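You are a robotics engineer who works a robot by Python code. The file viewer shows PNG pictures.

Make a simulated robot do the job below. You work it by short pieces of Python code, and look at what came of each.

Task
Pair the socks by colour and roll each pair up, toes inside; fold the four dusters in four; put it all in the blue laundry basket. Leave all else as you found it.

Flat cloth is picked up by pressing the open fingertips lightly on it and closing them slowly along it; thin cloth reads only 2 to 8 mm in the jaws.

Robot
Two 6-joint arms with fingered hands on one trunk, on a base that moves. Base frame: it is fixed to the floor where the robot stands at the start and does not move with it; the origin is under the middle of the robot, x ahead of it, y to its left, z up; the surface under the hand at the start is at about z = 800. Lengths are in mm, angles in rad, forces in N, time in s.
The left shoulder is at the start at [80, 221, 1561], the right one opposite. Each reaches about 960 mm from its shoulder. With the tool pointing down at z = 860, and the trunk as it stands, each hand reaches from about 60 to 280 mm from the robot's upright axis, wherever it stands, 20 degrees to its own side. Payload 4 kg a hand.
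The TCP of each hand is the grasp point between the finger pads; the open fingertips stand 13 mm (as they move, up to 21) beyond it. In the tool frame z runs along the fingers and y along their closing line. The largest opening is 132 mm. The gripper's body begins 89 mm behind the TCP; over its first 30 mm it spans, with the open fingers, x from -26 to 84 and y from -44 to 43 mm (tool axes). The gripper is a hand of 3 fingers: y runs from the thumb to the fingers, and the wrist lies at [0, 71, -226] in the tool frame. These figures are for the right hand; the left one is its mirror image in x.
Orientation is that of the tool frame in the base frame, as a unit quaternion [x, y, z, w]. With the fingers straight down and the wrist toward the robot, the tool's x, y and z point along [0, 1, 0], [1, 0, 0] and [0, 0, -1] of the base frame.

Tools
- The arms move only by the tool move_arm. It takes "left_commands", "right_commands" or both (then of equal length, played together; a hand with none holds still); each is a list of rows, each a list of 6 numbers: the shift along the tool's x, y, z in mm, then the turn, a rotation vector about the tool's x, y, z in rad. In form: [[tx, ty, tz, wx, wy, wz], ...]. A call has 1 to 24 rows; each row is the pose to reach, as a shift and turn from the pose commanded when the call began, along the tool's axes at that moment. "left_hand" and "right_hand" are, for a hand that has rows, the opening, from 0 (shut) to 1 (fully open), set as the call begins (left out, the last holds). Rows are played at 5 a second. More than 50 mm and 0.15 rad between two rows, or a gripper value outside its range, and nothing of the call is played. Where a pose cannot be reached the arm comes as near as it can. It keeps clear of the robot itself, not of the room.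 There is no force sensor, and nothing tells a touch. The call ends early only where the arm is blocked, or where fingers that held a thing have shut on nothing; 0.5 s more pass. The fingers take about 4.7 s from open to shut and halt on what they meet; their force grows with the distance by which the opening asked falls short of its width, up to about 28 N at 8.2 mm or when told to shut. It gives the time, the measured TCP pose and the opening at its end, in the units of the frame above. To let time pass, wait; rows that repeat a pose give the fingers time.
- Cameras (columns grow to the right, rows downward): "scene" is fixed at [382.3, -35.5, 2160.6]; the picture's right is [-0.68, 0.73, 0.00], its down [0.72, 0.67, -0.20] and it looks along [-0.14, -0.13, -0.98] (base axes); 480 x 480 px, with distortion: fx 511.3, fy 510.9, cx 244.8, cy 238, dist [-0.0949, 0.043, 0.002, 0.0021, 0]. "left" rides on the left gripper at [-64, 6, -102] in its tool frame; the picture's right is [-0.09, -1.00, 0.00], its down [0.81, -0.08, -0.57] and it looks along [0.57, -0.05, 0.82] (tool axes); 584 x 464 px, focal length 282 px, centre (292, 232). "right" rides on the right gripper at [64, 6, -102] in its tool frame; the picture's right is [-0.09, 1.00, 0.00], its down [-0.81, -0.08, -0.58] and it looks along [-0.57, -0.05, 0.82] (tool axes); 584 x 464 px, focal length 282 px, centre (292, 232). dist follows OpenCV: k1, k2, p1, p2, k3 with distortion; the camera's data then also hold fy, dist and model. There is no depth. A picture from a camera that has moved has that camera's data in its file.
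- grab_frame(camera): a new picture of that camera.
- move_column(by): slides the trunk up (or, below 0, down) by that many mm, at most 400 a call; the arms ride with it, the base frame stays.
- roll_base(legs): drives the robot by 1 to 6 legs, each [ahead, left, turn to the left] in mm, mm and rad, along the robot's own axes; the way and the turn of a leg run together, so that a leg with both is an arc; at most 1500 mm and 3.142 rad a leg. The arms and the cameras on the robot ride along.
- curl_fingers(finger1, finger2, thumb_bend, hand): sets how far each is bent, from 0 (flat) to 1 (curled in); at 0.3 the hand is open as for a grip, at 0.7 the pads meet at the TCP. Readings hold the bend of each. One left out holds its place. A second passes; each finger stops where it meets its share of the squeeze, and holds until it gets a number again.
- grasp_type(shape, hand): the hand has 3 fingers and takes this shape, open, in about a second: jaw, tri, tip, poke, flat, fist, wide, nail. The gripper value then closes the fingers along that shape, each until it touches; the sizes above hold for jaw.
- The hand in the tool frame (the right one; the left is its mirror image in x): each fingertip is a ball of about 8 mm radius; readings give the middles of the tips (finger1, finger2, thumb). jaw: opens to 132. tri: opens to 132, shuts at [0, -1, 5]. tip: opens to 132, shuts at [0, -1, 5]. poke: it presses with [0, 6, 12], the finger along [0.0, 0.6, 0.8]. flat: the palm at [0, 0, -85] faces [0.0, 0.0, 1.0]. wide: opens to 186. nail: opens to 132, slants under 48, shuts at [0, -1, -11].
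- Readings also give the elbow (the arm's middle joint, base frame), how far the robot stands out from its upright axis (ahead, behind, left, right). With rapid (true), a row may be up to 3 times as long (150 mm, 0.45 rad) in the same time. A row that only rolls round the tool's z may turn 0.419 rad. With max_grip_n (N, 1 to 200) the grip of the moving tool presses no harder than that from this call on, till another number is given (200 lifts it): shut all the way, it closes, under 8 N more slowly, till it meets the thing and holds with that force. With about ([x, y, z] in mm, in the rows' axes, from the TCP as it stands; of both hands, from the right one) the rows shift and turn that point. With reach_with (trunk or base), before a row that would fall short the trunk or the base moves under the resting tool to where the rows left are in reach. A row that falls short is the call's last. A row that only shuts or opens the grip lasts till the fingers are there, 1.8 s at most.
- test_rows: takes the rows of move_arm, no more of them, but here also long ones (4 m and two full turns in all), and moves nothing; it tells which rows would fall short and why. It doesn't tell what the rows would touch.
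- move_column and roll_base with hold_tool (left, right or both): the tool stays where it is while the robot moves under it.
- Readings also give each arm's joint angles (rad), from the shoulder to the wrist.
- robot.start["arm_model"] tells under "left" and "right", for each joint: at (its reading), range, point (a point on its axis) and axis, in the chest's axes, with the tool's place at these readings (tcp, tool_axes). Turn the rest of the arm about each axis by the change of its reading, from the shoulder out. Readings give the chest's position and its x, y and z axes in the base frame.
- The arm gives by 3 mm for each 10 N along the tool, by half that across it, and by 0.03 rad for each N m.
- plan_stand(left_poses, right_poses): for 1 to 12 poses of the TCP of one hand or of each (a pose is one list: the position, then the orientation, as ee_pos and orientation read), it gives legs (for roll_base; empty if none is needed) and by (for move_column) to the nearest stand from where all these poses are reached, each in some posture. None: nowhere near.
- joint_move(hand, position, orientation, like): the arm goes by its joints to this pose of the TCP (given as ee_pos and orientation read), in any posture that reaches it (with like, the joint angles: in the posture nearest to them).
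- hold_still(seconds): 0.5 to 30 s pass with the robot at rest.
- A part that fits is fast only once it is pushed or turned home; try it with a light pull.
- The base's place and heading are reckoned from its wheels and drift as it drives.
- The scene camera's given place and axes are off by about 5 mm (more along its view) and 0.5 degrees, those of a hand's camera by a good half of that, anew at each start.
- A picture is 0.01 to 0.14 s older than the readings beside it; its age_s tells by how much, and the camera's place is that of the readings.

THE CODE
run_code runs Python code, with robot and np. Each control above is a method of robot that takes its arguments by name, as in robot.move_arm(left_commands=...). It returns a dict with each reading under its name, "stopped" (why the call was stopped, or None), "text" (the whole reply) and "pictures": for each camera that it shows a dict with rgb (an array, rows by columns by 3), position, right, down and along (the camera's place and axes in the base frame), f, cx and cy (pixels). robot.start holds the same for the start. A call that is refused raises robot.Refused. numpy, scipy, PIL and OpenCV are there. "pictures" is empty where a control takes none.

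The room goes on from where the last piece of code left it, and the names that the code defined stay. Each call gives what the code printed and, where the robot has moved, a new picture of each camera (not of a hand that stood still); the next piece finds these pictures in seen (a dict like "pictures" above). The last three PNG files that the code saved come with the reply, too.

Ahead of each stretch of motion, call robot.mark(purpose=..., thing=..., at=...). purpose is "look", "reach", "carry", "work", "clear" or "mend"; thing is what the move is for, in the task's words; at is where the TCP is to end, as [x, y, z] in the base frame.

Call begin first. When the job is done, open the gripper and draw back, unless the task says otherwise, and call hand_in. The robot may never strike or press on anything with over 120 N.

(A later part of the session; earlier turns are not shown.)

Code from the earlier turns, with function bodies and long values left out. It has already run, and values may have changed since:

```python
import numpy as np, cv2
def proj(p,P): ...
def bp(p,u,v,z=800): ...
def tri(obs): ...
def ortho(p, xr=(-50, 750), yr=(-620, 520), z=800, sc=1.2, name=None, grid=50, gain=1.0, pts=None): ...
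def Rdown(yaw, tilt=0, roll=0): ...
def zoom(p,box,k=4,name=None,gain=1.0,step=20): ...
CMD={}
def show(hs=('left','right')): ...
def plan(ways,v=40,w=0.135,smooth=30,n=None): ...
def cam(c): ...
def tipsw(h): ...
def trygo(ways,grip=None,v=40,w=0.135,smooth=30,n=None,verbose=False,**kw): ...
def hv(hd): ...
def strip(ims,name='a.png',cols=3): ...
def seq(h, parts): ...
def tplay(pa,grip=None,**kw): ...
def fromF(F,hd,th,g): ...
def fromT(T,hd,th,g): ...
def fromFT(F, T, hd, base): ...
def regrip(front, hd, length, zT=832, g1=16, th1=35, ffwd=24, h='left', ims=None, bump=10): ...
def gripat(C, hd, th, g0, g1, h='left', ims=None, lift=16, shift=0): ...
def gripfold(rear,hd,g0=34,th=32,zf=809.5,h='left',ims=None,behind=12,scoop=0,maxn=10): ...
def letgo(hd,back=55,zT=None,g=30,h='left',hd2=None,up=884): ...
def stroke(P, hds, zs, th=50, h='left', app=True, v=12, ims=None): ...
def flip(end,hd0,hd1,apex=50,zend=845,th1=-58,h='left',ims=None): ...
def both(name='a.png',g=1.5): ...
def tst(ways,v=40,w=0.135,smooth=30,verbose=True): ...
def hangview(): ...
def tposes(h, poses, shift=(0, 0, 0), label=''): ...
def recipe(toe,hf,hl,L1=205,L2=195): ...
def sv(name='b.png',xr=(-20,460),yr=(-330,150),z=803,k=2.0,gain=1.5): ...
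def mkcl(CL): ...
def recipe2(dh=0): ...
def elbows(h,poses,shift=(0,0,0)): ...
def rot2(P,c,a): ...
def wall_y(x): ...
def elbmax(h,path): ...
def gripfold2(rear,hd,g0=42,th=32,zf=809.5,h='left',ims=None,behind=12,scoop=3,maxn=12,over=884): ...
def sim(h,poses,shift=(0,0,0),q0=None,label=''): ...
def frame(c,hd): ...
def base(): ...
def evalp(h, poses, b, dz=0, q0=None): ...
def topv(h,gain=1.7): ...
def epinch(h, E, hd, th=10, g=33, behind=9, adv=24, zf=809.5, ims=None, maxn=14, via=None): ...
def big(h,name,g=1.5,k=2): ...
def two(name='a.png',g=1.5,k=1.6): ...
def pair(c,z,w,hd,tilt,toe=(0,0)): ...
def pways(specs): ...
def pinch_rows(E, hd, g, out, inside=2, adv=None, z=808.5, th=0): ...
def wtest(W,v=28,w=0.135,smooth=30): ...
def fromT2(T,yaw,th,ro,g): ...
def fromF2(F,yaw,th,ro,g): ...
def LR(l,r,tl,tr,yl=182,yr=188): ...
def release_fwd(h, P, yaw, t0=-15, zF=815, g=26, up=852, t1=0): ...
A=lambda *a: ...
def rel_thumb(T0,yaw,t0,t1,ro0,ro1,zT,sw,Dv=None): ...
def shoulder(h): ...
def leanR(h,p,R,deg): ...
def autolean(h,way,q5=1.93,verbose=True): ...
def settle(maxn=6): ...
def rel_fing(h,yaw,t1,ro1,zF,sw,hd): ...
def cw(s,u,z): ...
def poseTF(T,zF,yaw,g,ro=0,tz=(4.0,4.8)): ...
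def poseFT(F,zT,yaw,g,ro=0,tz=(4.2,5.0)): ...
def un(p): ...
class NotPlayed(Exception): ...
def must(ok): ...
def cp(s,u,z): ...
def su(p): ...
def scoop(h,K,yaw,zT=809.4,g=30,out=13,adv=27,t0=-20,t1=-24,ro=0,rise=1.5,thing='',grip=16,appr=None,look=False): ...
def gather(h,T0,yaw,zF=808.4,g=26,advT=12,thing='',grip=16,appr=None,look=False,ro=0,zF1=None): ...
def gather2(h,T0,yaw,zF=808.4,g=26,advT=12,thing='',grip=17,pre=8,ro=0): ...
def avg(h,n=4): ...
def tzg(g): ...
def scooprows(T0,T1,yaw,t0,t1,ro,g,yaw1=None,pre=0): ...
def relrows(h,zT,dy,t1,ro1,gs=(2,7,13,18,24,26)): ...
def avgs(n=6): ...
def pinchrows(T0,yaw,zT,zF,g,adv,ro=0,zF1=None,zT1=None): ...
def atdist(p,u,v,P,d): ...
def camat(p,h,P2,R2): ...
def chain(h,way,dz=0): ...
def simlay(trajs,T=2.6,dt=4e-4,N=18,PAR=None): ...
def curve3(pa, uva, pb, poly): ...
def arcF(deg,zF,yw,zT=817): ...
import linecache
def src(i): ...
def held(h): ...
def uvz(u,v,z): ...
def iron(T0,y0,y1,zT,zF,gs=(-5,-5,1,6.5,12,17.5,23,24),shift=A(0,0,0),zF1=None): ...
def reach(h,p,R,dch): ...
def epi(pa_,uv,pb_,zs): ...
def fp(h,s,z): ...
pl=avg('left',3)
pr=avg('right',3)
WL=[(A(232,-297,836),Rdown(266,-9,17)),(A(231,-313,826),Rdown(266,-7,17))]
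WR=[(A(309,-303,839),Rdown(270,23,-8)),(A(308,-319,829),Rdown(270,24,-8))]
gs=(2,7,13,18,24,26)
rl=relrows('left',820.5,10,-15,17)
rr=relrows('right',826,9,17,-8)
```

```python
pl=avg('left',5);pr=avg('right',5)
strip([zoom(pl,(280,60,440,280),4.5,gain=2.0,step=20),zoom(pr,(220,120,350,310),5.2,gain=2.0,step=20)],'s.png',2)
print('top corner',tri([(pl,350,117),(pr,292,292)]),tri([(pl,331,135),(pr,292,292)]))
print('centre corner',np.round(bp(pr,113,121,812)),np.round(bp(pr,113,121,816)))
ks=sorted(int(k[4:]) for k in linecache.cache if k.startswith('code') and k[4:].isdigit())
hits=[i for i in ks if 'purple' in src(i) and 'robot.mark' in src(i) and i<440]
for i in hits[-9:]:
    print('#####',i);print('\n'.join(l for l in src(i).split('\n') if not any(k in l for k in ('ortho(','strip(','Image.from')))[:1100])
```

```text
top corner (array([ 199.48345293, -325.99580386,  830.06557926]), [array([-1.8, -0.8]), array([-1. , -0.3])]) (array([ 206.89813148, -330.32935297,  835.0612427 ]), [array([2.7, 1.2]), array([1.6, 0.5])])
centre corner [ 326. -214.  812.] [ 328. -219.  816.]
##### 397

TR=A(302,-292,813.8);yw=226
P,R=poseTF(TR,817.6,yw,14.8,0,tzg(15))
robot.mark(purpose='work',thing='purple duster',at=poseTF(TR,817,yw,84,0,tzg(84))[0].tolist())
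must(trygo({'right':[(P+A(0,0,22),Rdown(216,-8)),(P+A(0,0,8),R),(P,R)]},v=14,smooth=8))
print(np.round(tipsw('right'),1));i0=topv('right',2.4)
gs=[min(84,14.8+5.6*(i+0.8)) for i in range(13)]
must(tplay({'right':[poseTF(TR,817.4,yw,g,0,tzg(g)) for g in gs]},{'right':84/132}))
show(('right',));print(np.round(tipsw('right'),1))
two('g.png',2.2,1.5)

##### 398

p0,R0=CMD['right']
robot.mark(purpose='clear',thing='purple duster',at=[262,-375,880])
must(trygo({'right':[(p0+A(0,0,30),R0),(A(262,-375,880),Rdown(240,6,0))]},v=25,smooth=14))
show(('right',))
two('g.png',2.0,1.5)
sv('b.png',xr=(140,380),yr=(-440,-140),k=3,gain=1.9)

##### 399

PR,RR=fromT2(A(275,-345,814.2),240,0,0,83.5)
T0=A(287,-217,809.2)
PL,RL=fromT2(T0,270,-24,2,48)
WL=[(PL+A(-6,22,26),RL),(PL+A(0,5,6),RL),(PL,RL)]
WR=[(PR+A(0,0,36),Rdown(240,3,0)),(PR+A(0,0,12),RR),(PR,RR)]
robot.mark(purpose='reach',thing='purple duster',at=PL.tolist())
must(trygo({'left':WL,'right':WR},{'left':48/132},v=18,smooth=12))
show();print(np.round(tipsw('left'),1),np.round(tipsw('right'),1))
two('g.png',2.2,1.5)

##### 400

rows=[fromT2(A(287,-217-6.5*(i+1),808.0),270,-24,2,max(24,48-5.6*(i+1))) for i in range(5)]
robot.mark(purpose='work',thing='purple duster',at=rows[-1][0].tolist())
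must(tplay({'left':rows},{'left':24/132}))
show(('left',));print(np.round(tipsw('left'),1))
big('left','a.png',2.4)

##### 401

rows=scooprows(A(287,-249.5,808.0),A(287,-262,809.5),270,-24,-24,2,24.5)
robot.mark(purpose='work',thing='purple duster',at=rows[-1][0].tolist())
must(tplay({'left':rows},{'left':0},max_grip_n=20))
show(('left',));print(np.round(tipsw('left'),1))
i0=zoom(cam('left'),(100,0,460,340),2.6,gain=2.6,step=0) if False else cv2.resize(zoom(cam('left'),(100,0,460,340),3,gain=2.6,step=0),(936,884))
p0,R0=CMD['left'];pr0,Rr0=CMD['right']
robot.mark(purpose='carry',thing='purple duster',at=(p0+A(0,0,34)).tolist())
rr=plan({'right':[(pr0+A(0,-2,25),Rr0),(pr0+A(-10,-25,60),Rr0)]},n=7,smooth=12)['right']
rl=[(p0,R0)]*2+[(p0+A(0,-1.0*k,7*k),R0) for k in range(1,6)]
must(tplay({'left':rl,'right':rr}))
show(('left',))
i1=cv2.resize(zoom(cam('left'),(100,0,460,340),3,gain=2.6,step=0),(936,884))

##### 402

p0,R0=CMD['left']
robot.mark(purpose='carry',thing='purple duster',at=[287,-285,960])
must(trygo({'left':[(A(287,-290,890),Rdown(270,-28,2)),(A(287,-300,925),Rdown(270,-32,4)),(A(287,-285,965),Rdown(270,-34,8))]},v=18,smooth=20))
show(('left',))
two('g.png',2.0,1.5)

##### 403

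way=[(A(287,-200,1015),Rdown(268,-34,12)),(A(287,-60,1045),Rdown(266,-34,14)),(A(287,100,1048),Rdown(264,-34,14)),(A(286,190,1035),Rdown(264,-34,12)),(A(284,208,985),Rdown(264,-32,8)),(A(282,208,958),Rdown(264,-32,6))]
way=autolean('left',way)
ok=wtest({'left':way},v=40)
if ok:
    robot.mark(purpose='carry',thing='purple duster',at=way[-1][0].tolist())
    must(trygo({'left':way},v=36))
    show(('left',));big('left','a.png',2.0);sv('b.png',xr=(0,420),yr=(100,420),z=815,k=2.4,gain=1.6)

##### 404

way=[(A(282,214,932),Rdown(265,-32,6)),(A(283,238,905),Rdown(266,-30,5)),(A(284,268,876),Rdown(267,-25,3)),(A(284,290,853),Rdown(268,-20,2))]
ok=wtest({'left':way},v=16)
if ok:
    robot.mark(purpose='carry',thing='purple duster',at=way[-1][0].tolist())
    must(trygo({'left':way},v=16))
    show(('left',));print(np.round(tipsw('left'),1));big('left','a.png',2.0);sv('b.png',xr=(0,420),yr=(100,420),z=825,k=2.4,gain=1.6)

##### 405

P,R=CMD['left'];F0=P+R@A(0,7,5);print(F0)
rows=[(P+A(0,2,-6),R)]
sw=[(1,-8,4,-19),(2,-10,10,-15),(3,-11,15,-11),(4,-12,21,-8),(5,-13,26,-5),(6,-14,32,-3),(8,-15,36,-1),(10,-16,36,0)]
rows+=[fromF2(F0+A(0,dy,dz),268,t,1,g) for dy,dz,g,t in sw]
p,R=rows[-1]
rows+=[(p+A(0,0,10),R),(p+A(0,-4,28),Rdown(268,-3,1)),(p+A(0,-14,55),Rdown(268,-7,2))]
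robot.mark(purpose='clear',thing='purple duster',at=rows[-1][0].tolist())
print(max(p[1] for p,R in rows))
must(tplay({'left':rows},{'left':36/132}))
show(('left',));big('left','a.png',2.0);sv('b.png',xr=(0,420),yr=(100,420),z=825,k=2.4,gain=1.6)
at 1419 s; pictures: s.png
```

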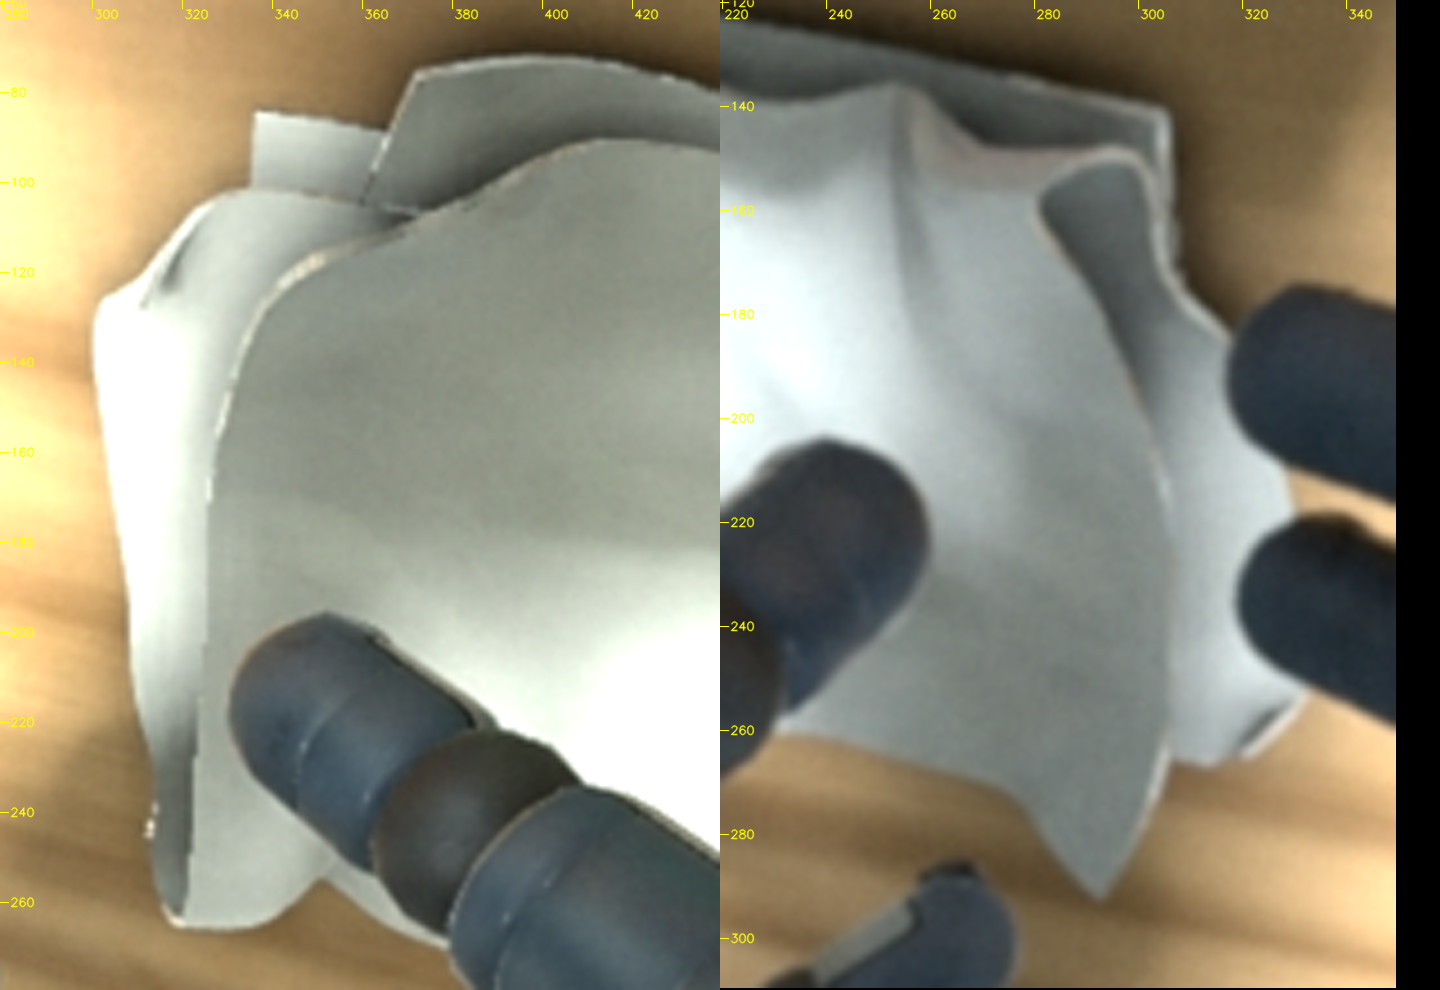

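```python
ax=hv(266);SP=A(274,-213.5,0)
T0=SP-ax*16+A(0,0,808.6)
PL,RL=fromT2(T0,267,-24,2,48)
PR,RR=fromT2(A(272,-316,813.8),258,-4,0,26)
WL=[(A(245,-295,880),Rdown(266,-19,13)),(PL+A(-3,16,42),RL),(PL+A(0,6,7),RL),(PL,RL)]
WR=[(A(303,-348,866),Rdown(268,12,-6)),(A(284,-346,860),Rdown(262,3,-3)),(PR+A(0,0,18),RR),(PR,RR)]
robot.mark(purpose='reach',thing='white duster: take the folded packet',at=PL.tolist())
if wtest({'left':WL,'right':WR},v=22,smooth=14): must(trygo({'left':WL,'right':WR},{'left':48/132},v=22,smooth=14))
show();print(np.round(tipsw('left'),1),np.round(tipsw('right'),1))
two('g.png',1.5,1.6)
```

```text
left n 10 err 0.2@9 margin 0.21 dq 0.08 step 20 0.046 zmin 826 wrist xmax 267 ymax -187 zmin 1060 qend [-0.56, 0.15, 1.37, -0.26, -1.63, -1.04]
right n 10 err 0.3@0 margin 0.26 dq 0.07 step 11 0.065 zmin 819 wrist xmax 333 ymax -391 zmin 1049 qend [-0.06, -0.05, 1.57, 0.62, -1.38, 1.75]
    ['every row is in reach'] (352, array([ -33.,   -9., 1112.]))
t 1422.5 stopped None chest [-177.5, -189.0, 1481.1]
left [ 272.8 -222.4  827. ] [-93.4 -23.7   2.4] cmd [ 273.5 -226.   825.7] gap 46.8 q [-0.56, 0.13, 1.4, -0.26, -1.64, -1.05] tips [[-12.2, 31.7, 5.0], [11.9, 32.2, 5.4], [0.0, -31.4, 3.3]]
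right [ 268.8 -336.2  820.5] [-1.017e+02 -3.900e+00  1.000e-01] cmd [ 267.5 -337.2  819.3] gap 25.5 q [-0.06, -0.06, 1.58, 0.62, -1.38, 1.75] tips [[11.2, 21.7, 5.1], [-11.4, 21.1, 5.0], [-0.2, -22.1, 4.0]]
[[ 259.  -252.9  834.7]
 [ 283.  -254.5  835.5]
 [ 274.6 -195.   811.3]] [[ 275.3 -360.   816.9]
 [ 253.3 -354.8  816.9]
 [ 273.  -314.8  815. ]]
at 1422 s; pictures: scene, right, left, g.png
```

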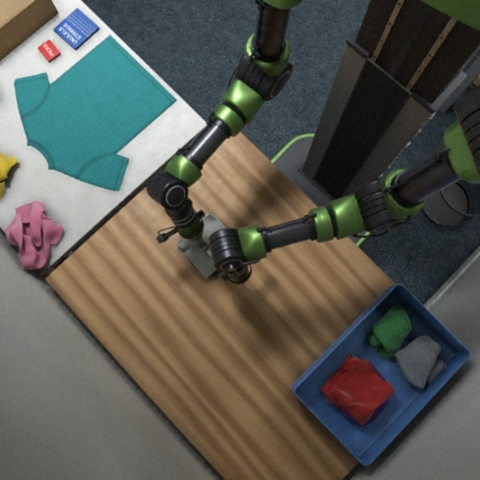

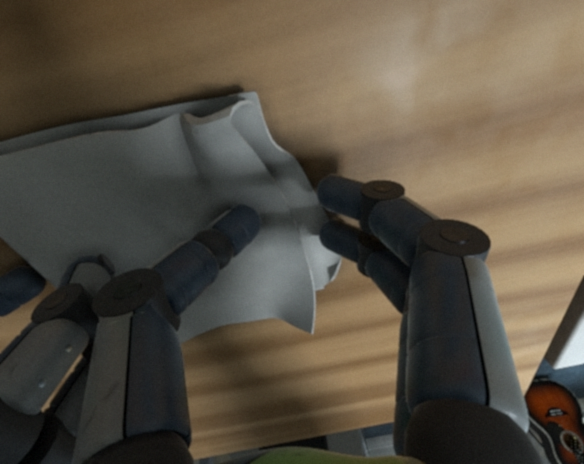

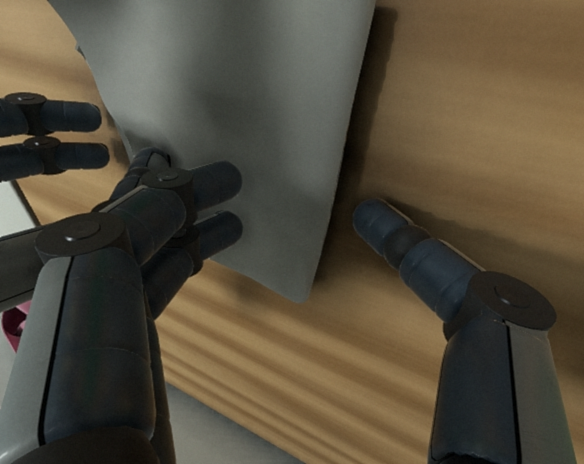

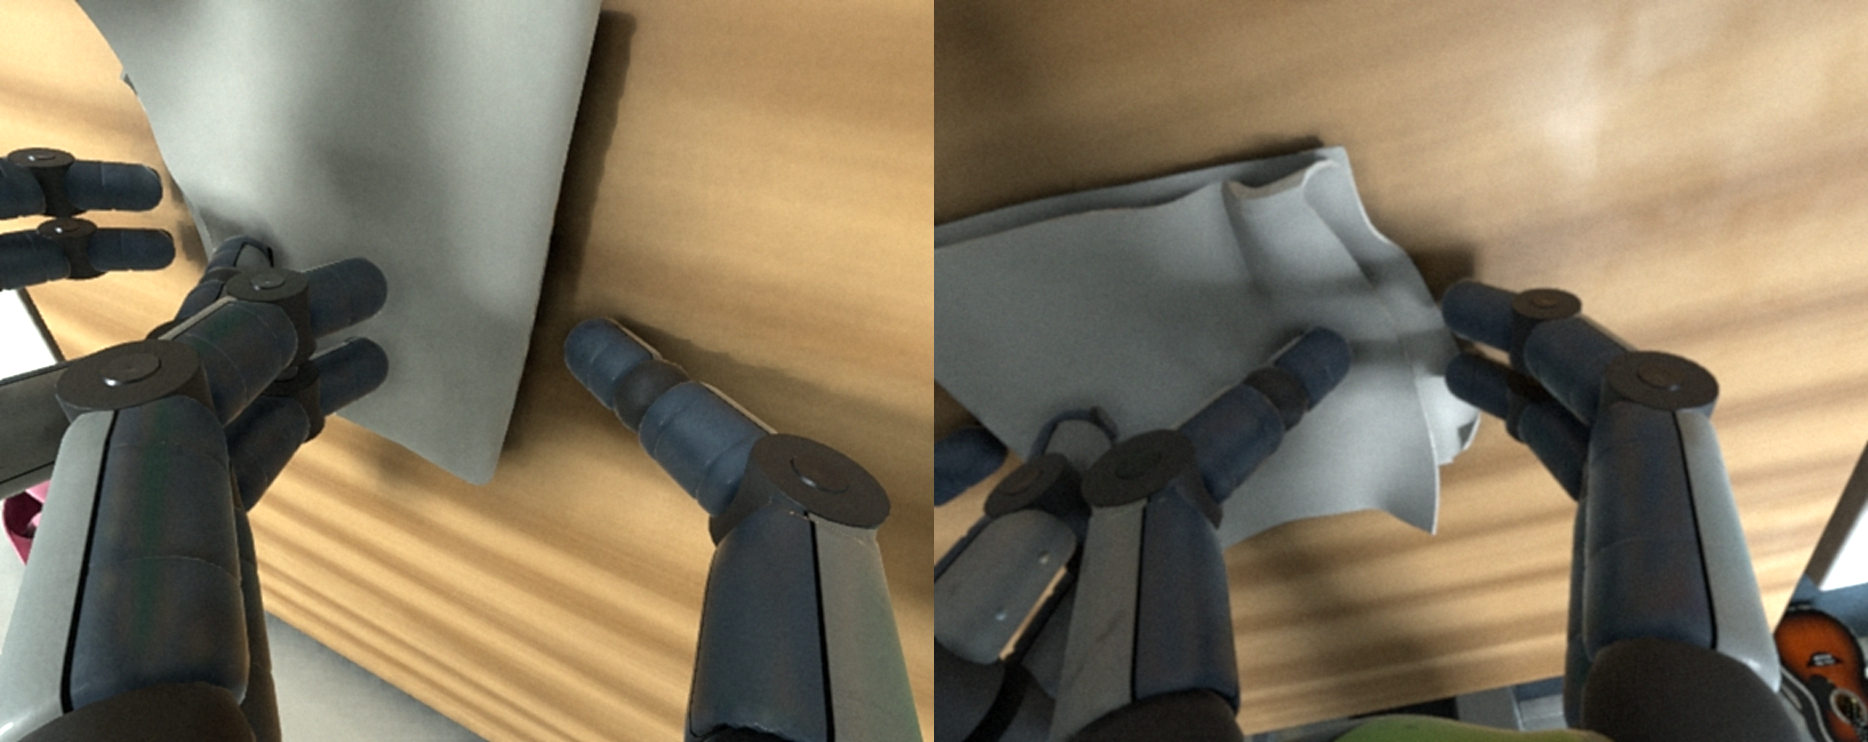

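```python
T1=T0+A(0,0,-1.4)
rows=[fromT2(T1+ax*6.5*(i+1),267,-24,2,max(24,48-5.6*(i+1))) for i in range(5)]
robot.mark(purpose='work',thing='white duster: pinch the packet at its fold',at=rows[-1][0].tolist())
must(tplay({'left':rows},{'left':24/132}))
show(('left',));print(np.round(tipsw('left'),1))
two('g.png',1.5,1.6)
```

```text
t 1424.1 stopped None chest [-176.7, -189.5, 1481.0]
left [ 270.8 -244.4  819.1] [-93.4 -24.1   2.3] cmd [ 271.8 -247.5  819.4] gap 15.0 q [-0.6, 0.16, 1.34, -0.25, -1.61, -1.0] tips [[-11.8, 12.7, 4.0], [12.3, 12.1, 2.7], [0.4, -12.8, 2.8]]
[[ 258.4 -257.1  820.2]
 [ 282.5 -257.1  822. ]
 [ 271.9 -233.9  811.3]]
at 1424 s; pictures: scene, left, g.png
```

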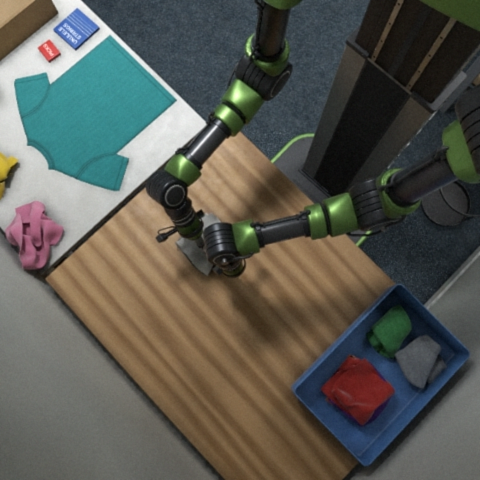

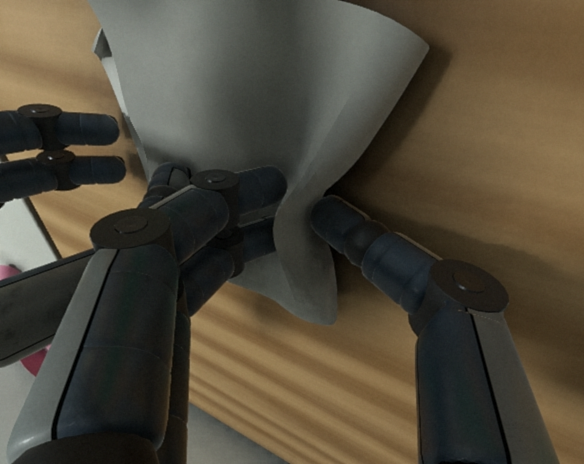

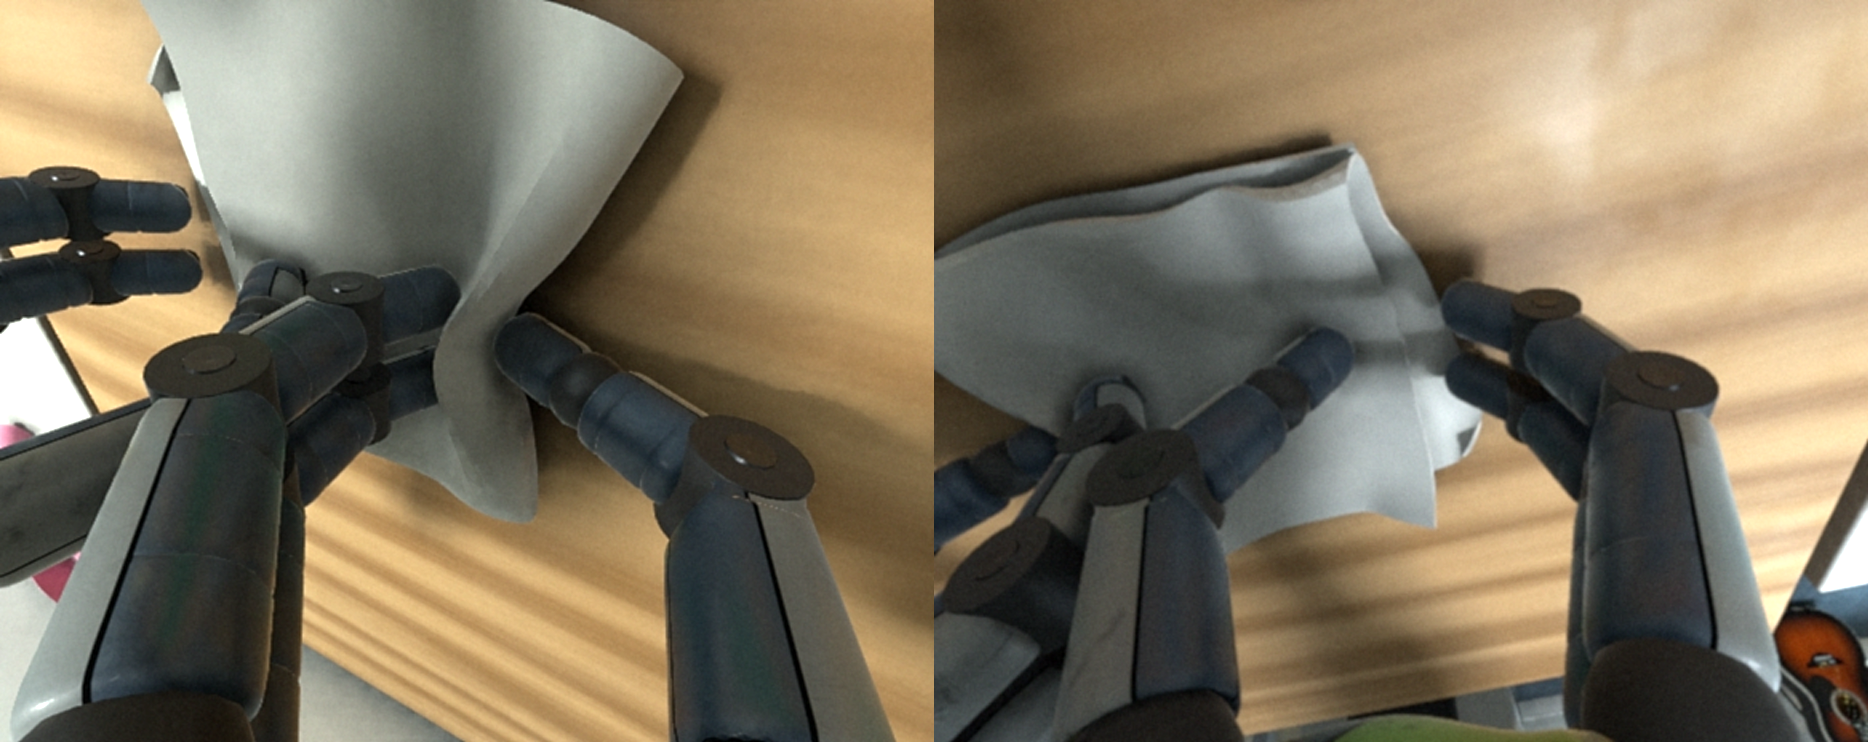

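```python
Tn=A(272.2,-236.5,808.0)
rows=scooprows(Tn,Tn+ax*8.5+A(0,0,1.6),267,-24,-24,2,15)
must(tplay({'left':rows},{'left':0},max_grip_n=20))
print(np.round(tipsw('left'),1),held('left'))
i0=zoom(avg('left',2),(100,0,460,340),2.6,gain=1.8,step=0)
p0,R0=CMD['left'];pr0,Rr0=CMD['right']
robot.mark(purpose='carry',thing='white duster',at=(p0+A(0,-8,36)).tolist())
rr=plan({'right':[(pr0+A(0,-8,22),Rr0),(pr0+A(-8,-40,58),Rr0)]},n=7,smooth=12)['right']
rl=[(p0,R0)]*2+[(p0+A(0,-2.0*k,7.2*k),R0) for k in range(1,6)]
must(tplay({'left':rl,'right':rr}))
show();print(held('left'));two('g.png',1.5,1.6)
```

```text
[[ 257.1 -256.8  815.1]
 [ 282.5 -256.5  816. ]
 [ 270.7 -238.4  809.9]] 18.950000000000003
t 1428.5 stopped None chest [-176.8, -189.7, 1481.0]
left [ 269.6 -258.5  851.3] [-93.5 -23.9   2.3] cmd [ 271.2 -260.2  852.3] gap 0.0 q [-0.62, 0.17, 1.42, -0.26, -1.71, -1.0] tips [[-12.7, 7.2, 6.1], [12.3, 4.8, 5.9], [0.6, -10.8, 3.9]]
right [ 261.3 -377.1  878.3] [-1.017e+02 -3.900e+00  1.000e-01] cmd [ 259.5 -377.2  877.3] gap 27.0 q [0.05, -0.09, 1.78, 0.62, -1.58, 1.76] tips [[11.2, 21.7, 5.1], [-11.4, 21.1, 5.0], [-0.2, -22.5, 4.1]]
16.8
at 1429 s; pictures: scene, right, left, g.png
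```

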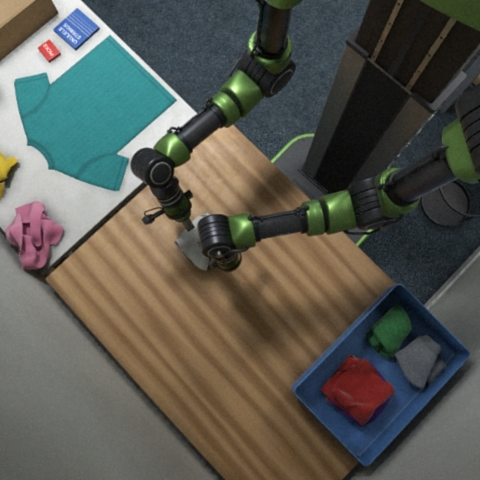

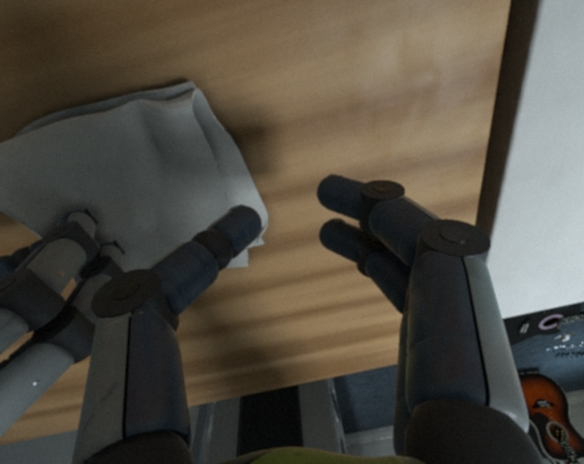

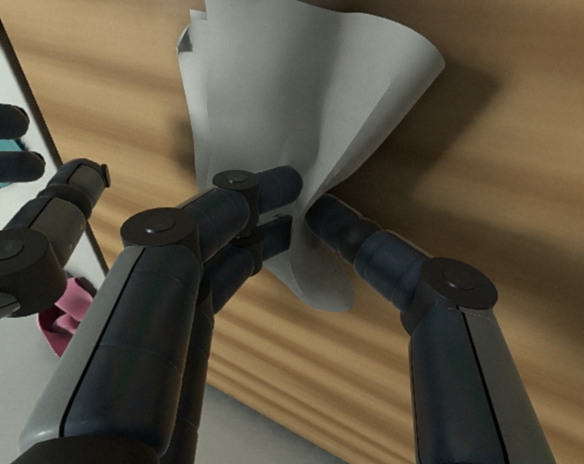

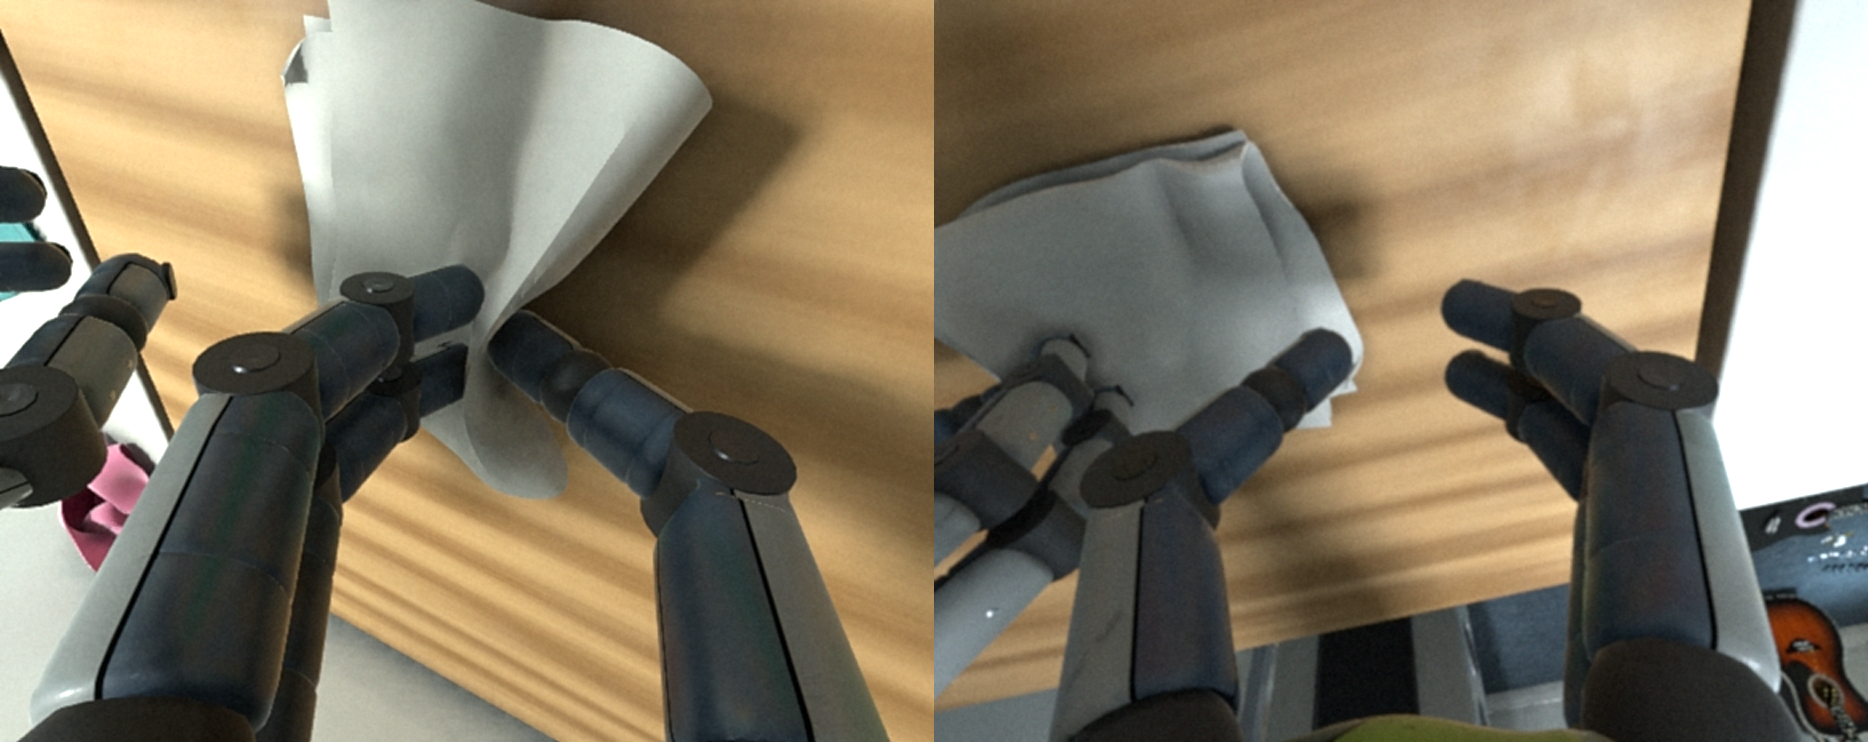

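```python
S=avgs(6)
ortho(S,xr=(0,420),yr=(110,410),z=845,sc=2.4,grid=20,gain=1.6,name='b.png')
```

```text
at 1429 s; pictures: b.png
```

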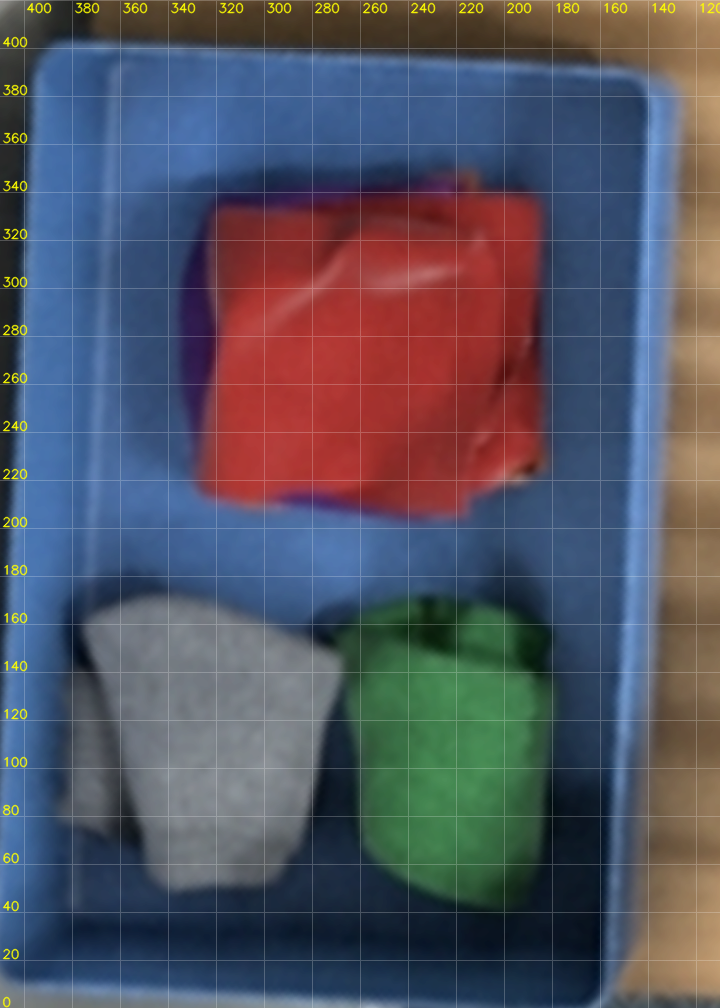

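```python
S=avgs(24)
im=ortho(S,xr=(185,365),yr=(165,355),z=850,sc=5.4,grid=0,gain=1.0).astype(float)
r_=im[...,0];g_=im[...,1]
e=np.clip((r_-55)*2.9,0,255).astype(np.uint8)
e=cv2.cvtColor(e,cv2.COLOR_GRAY2RGB)
b=ortho(S,xr=(185,365),yr=(165,355),z=850,sc=5.4,grid=20,gain=1.9)
strip([e,b],'s.png',2)
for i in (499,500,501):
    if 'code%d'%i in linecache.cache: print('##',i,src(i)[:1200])
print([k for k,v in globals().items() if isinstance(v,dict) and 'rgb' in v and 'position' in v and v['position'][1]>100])
```

```text
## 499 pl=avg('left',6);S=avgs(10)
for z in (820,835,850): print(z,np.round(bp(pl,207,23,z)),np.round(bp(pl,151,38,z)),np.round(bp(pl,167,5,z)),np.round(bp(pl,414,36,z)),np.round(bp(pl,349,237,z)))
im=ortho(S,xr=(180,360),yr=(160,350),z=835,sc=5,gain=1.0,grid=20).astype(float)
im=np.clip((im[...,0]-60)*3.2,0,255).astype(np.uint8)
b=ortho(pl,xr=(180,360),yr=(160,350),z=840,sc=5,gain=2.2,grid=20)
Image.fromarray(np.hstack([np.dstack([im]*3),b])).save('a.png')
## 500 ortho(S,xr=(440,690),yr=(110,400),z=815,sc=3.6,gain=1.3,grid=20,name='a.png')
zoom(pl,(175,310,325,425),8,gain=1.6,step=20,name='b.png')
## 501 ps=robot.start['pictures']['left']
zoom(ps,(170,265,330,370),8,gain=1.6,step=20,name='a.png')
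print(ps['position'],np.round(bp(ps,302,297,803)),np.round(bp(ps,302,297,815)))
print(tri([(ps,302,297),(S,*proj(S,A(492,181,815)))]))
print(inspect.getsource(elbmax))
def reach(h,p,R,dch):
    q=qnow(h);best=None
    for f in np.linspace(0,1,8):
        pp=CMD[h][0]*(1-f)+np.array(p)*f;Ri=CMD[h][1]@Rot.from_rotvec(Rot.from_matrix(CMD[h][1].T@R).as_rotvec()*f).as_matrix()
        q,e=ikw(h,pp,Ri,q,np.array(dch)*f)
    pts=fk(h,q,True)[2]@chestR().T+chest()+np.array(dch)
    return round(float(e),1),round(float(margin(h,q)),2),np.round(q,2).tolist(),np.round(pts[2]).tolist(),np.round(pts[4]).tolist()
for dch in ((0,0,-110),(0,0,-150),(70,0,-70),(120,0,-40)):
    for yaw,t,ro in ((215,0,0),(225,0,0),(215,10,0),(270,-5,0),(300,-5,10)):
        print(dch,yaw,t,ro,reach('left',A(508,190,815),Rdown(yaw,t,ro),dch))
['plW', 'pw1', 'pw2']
at 1429 s; pictures: none, as the robot has not moved
```

View /workdir/runs/start0/s.png

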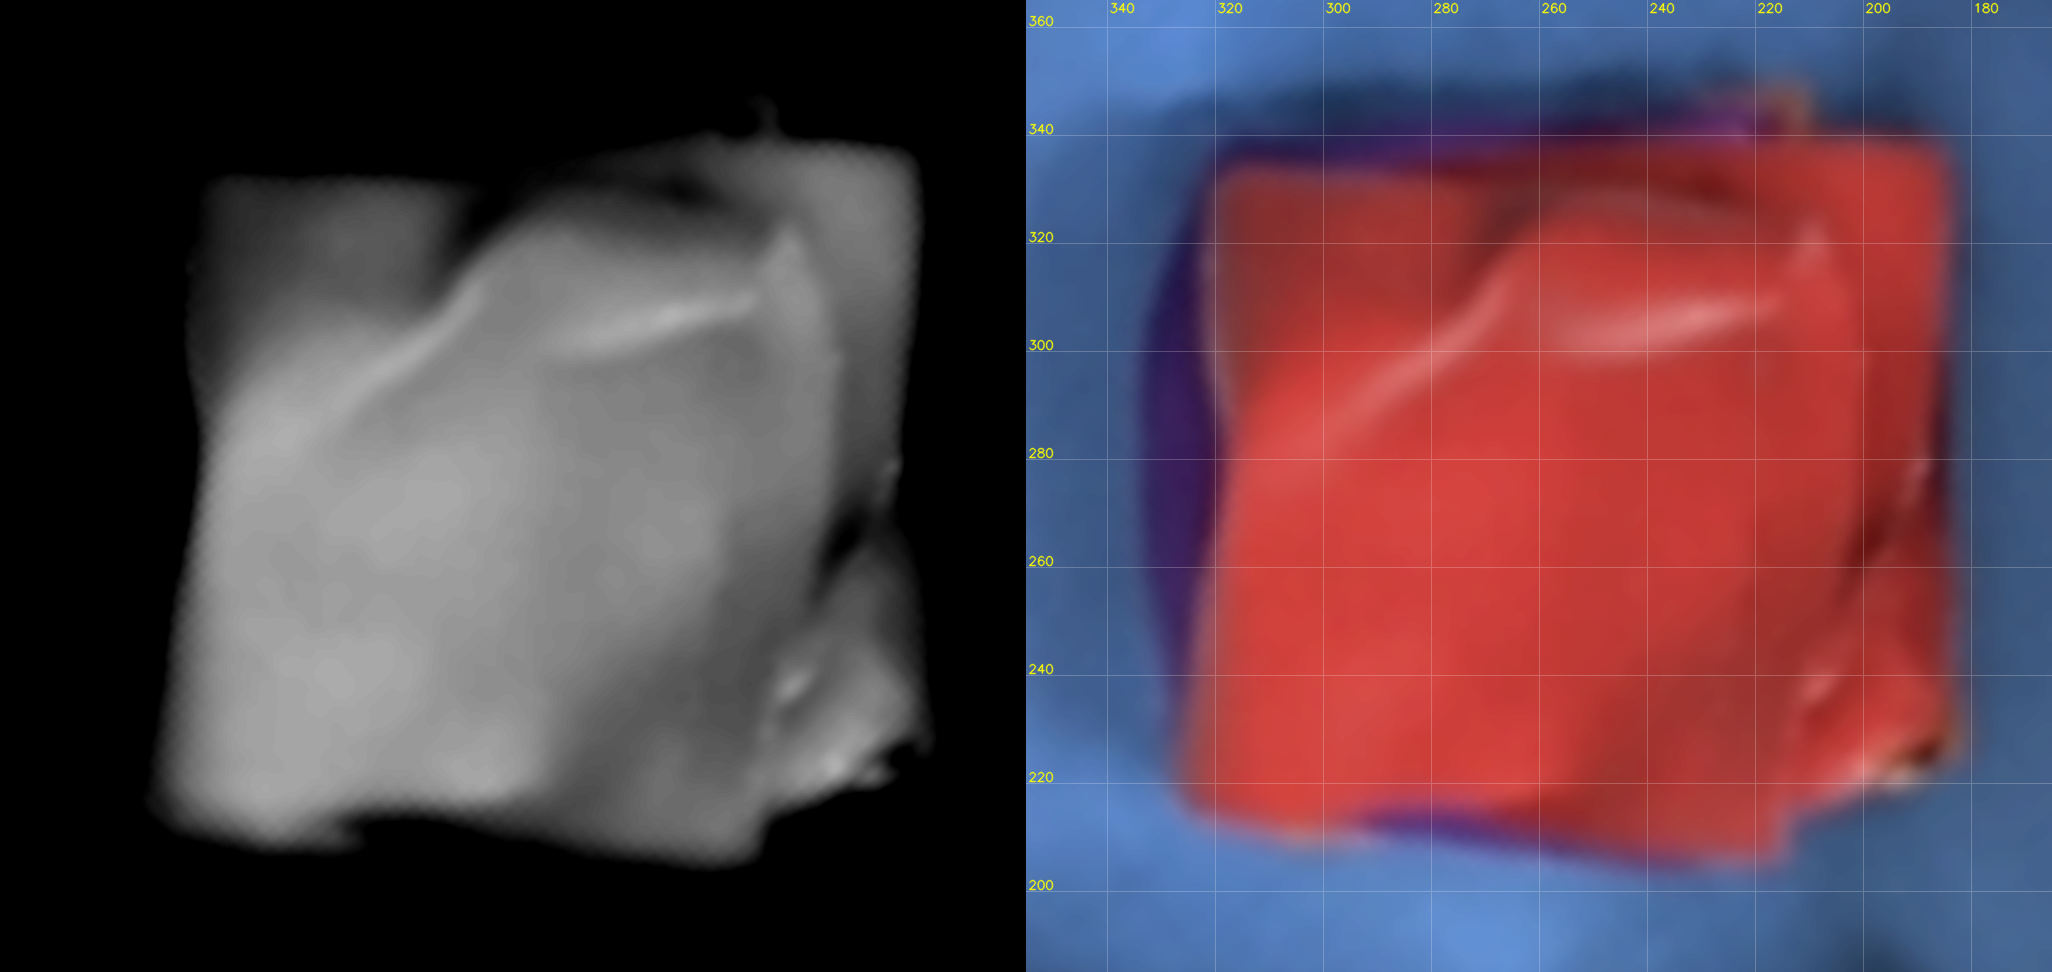

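```python
way=[(A(271,-280,890),Rdown(267,-28,2)),(A(271,-286,925),Rdown(267,-32,4)),(A(272,-270,970),Rdown(267,-34,8)),(A(276,-190,1020),Rdown(266,-34,12)),(A(280,-60,1048),Rdown(265,-34,14)),(A(283,100,1052),Rdown(264,-34,14)),(A(282,188,1044),Rdown(264,-34,12)),(A(280,204,1012),Rdown(264,-32,8)),(A(279,205,990),Rdown(264,-32,6))]
way=autolean('left',way)
if wtest({'left':way},v=34):
    robot.mark(purpose='carry',thing='white duster',at=way[-1][0].tolist())
    must(trygo({'left':way[:3]},v=20,smooth=20))
    print(held('left'));i0=cam('left')['rgb']
    if held('left')>9:
        must(trygo({'left':way[3:]},v=36));settle()
    show(('left',));big('left','a.png',1.5);sv('b.png',xr=(0,420),yr=(100,420),z=850,k=2.4,gain=1.5)
```

```text
left leans [0, 0, 0, 2, 4, 2, 2, 0, 0] [[-93.0, -28.0, 2.0], [-93.0, -32.0, 4.0], [-93.0, -34.0, 8.0], [-95.2, -34.9, 14.2], [-97.7, -34.5, 18.8], [-97.3, -33.4, 16.3], [-97.2, -33.0, 14.1], [-96.0, -32.0, 8.0], [-96.0, -32.0, 6.0]]
left n 21 err 0.0@2 margin 0.08 dq 0.12 step 33 0.084 zmin 870 wrist xmax 265 ymax 266 zmin 1103 qend [0.58, 0.17, 1.81, -0.06, -1.82, -2.21]
    ['every row is in reach'] (80, array([ -15.,   87., 1118.]))
17.5
settle 1 0
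t 1435.6 stopped None chest [-176.8, -188.1, 1481.0]
left [279.5 206.  989.5] [-96.7 -32.1   6.6] cmd [279. 205. 990.] gap 0.0 q [0.59, 0.16, 1.82, -0.05, -1.82, -2.22] tips [[-12.7, 7.2, 6.1], [12.1, 4.6, 6.1], [0.6, -10.8, 3.9]]
at 1436 s; pictures: scene, left, a.png, b.png
```

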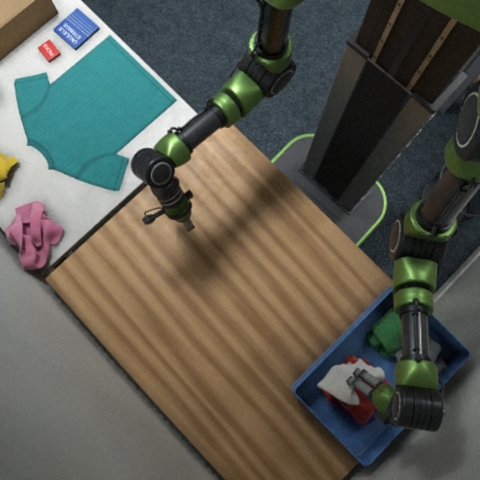

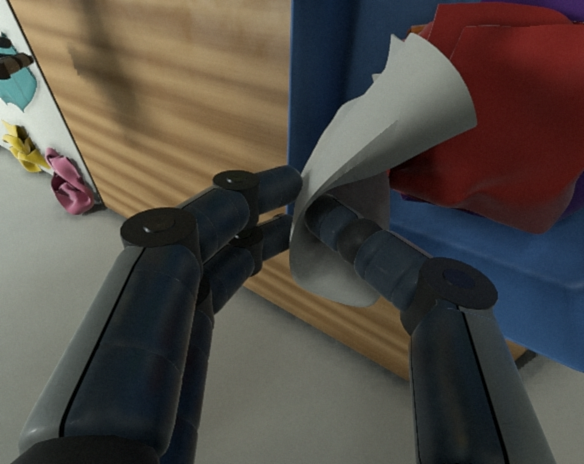

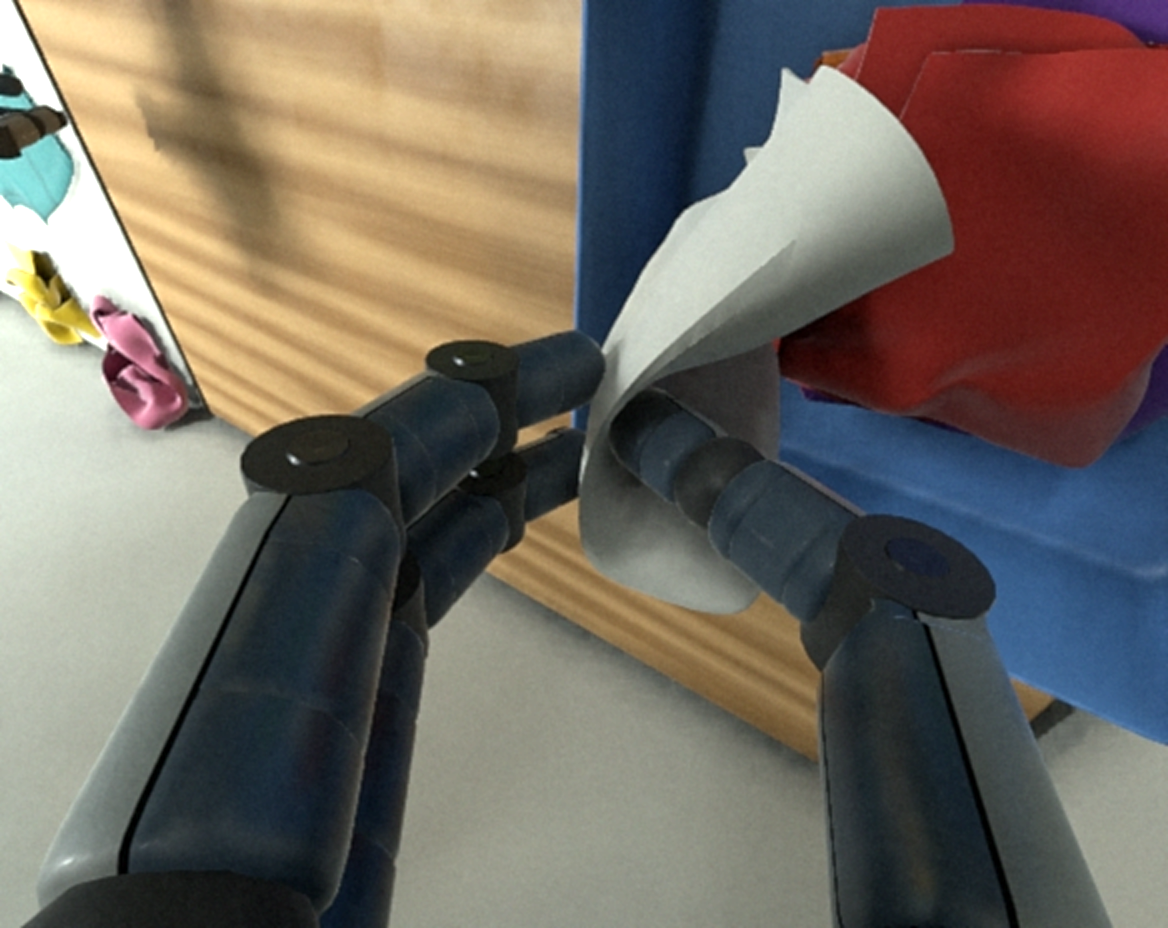

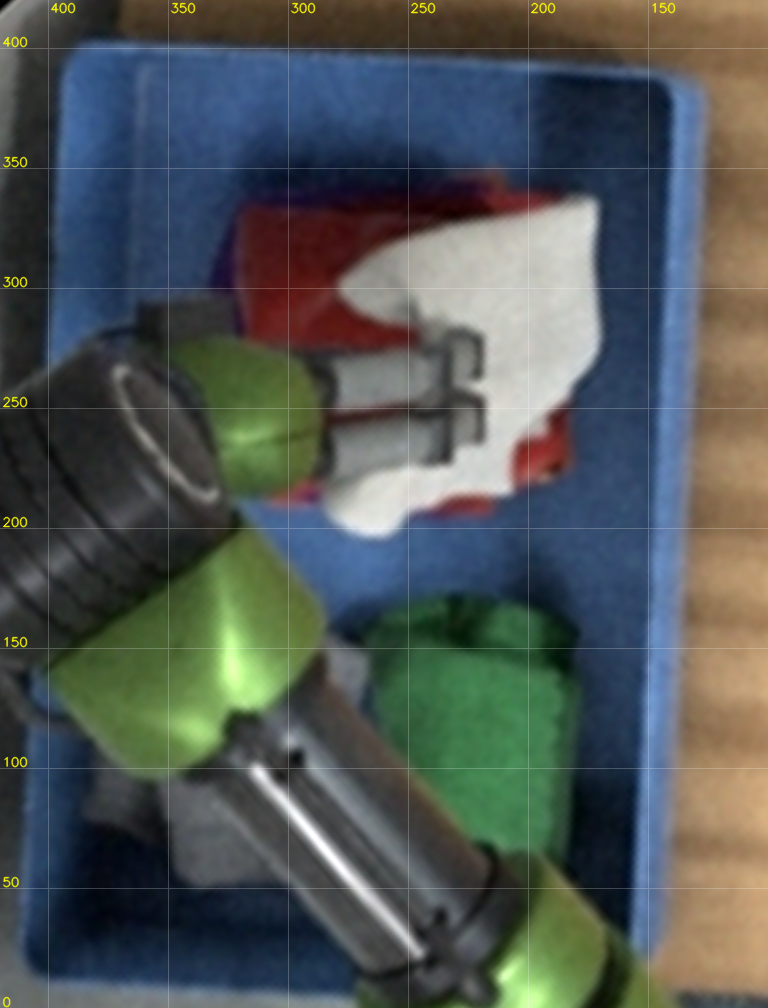

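```python
pl=avg('left',3);S=avgs(3)
print('near low',tri([(pl,392,35),(S,*proj(S,A(214,206,850)))]),'spine near',tri([(pl,476,125),(S,*proj(S,A(215,284,850)))]))
way=[(A(279,222,962),Rdown(265,-32,6)),(A(280,247,933),Rdown(266,-30,5)),(A(281,274,905),Rdown(267,-25,3)),(A(281,294,882),Rdown(268,-20,2))]
if wtest({'left':way},v=16):
    robot.mark(purpose='carry',thing='white duster',at=way[-1][0].tolist())
    must(trygo({'left':way},v=16))
    show(('left',));print(np.round(tipsw('left'),1));big('left','a.png',1.5);sv('b.png',xr=(0,420),yr=(100,420),z=860,k=2.4,gain=1.5)
```

```text
near low (array([218.69795396, 201.56765155, 877.13536192]), [array([-0.4, -2.8]), array([-0.2,  0.5])]) spine near (array([232.63621507, 256.37685415, 977.10425998]), [array([-9.2, -9.1]), array([0.5, 1.6])])
left n 10 err 0.2@0 margin 0.21 dq 0.05 step 16 0.045 zmin 882 wrist xmax 274 ymax 305 zmin 1118 qend [0.63, 0.21, 1.46, -0.26, -1.43, -2.21]
    ['every row is in reach'] (40, array([  -6.,  102., 1122.]))
t 1438.1 stopped None chest [-176.7, -188.0, 1481.0]
left [282.3 295.  881.9] [-92.3 -20.    2.5] cmd [281. 294. 882.] gap 0.0 q [0.64, 0.21, 1.46, -0.25, -1.42, -2.22] tips [[-12.7, 7.2, 6.1], [12.1, 4.6, 6.1], [0.6, -10.8, 3.9]]
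[[269.5 286.5 878.1]
 [294.4 288.3 878.2]
 [283.4 303.8 874.6]]
at 1438 s; pictures: scene, left, a.png, b.png
```

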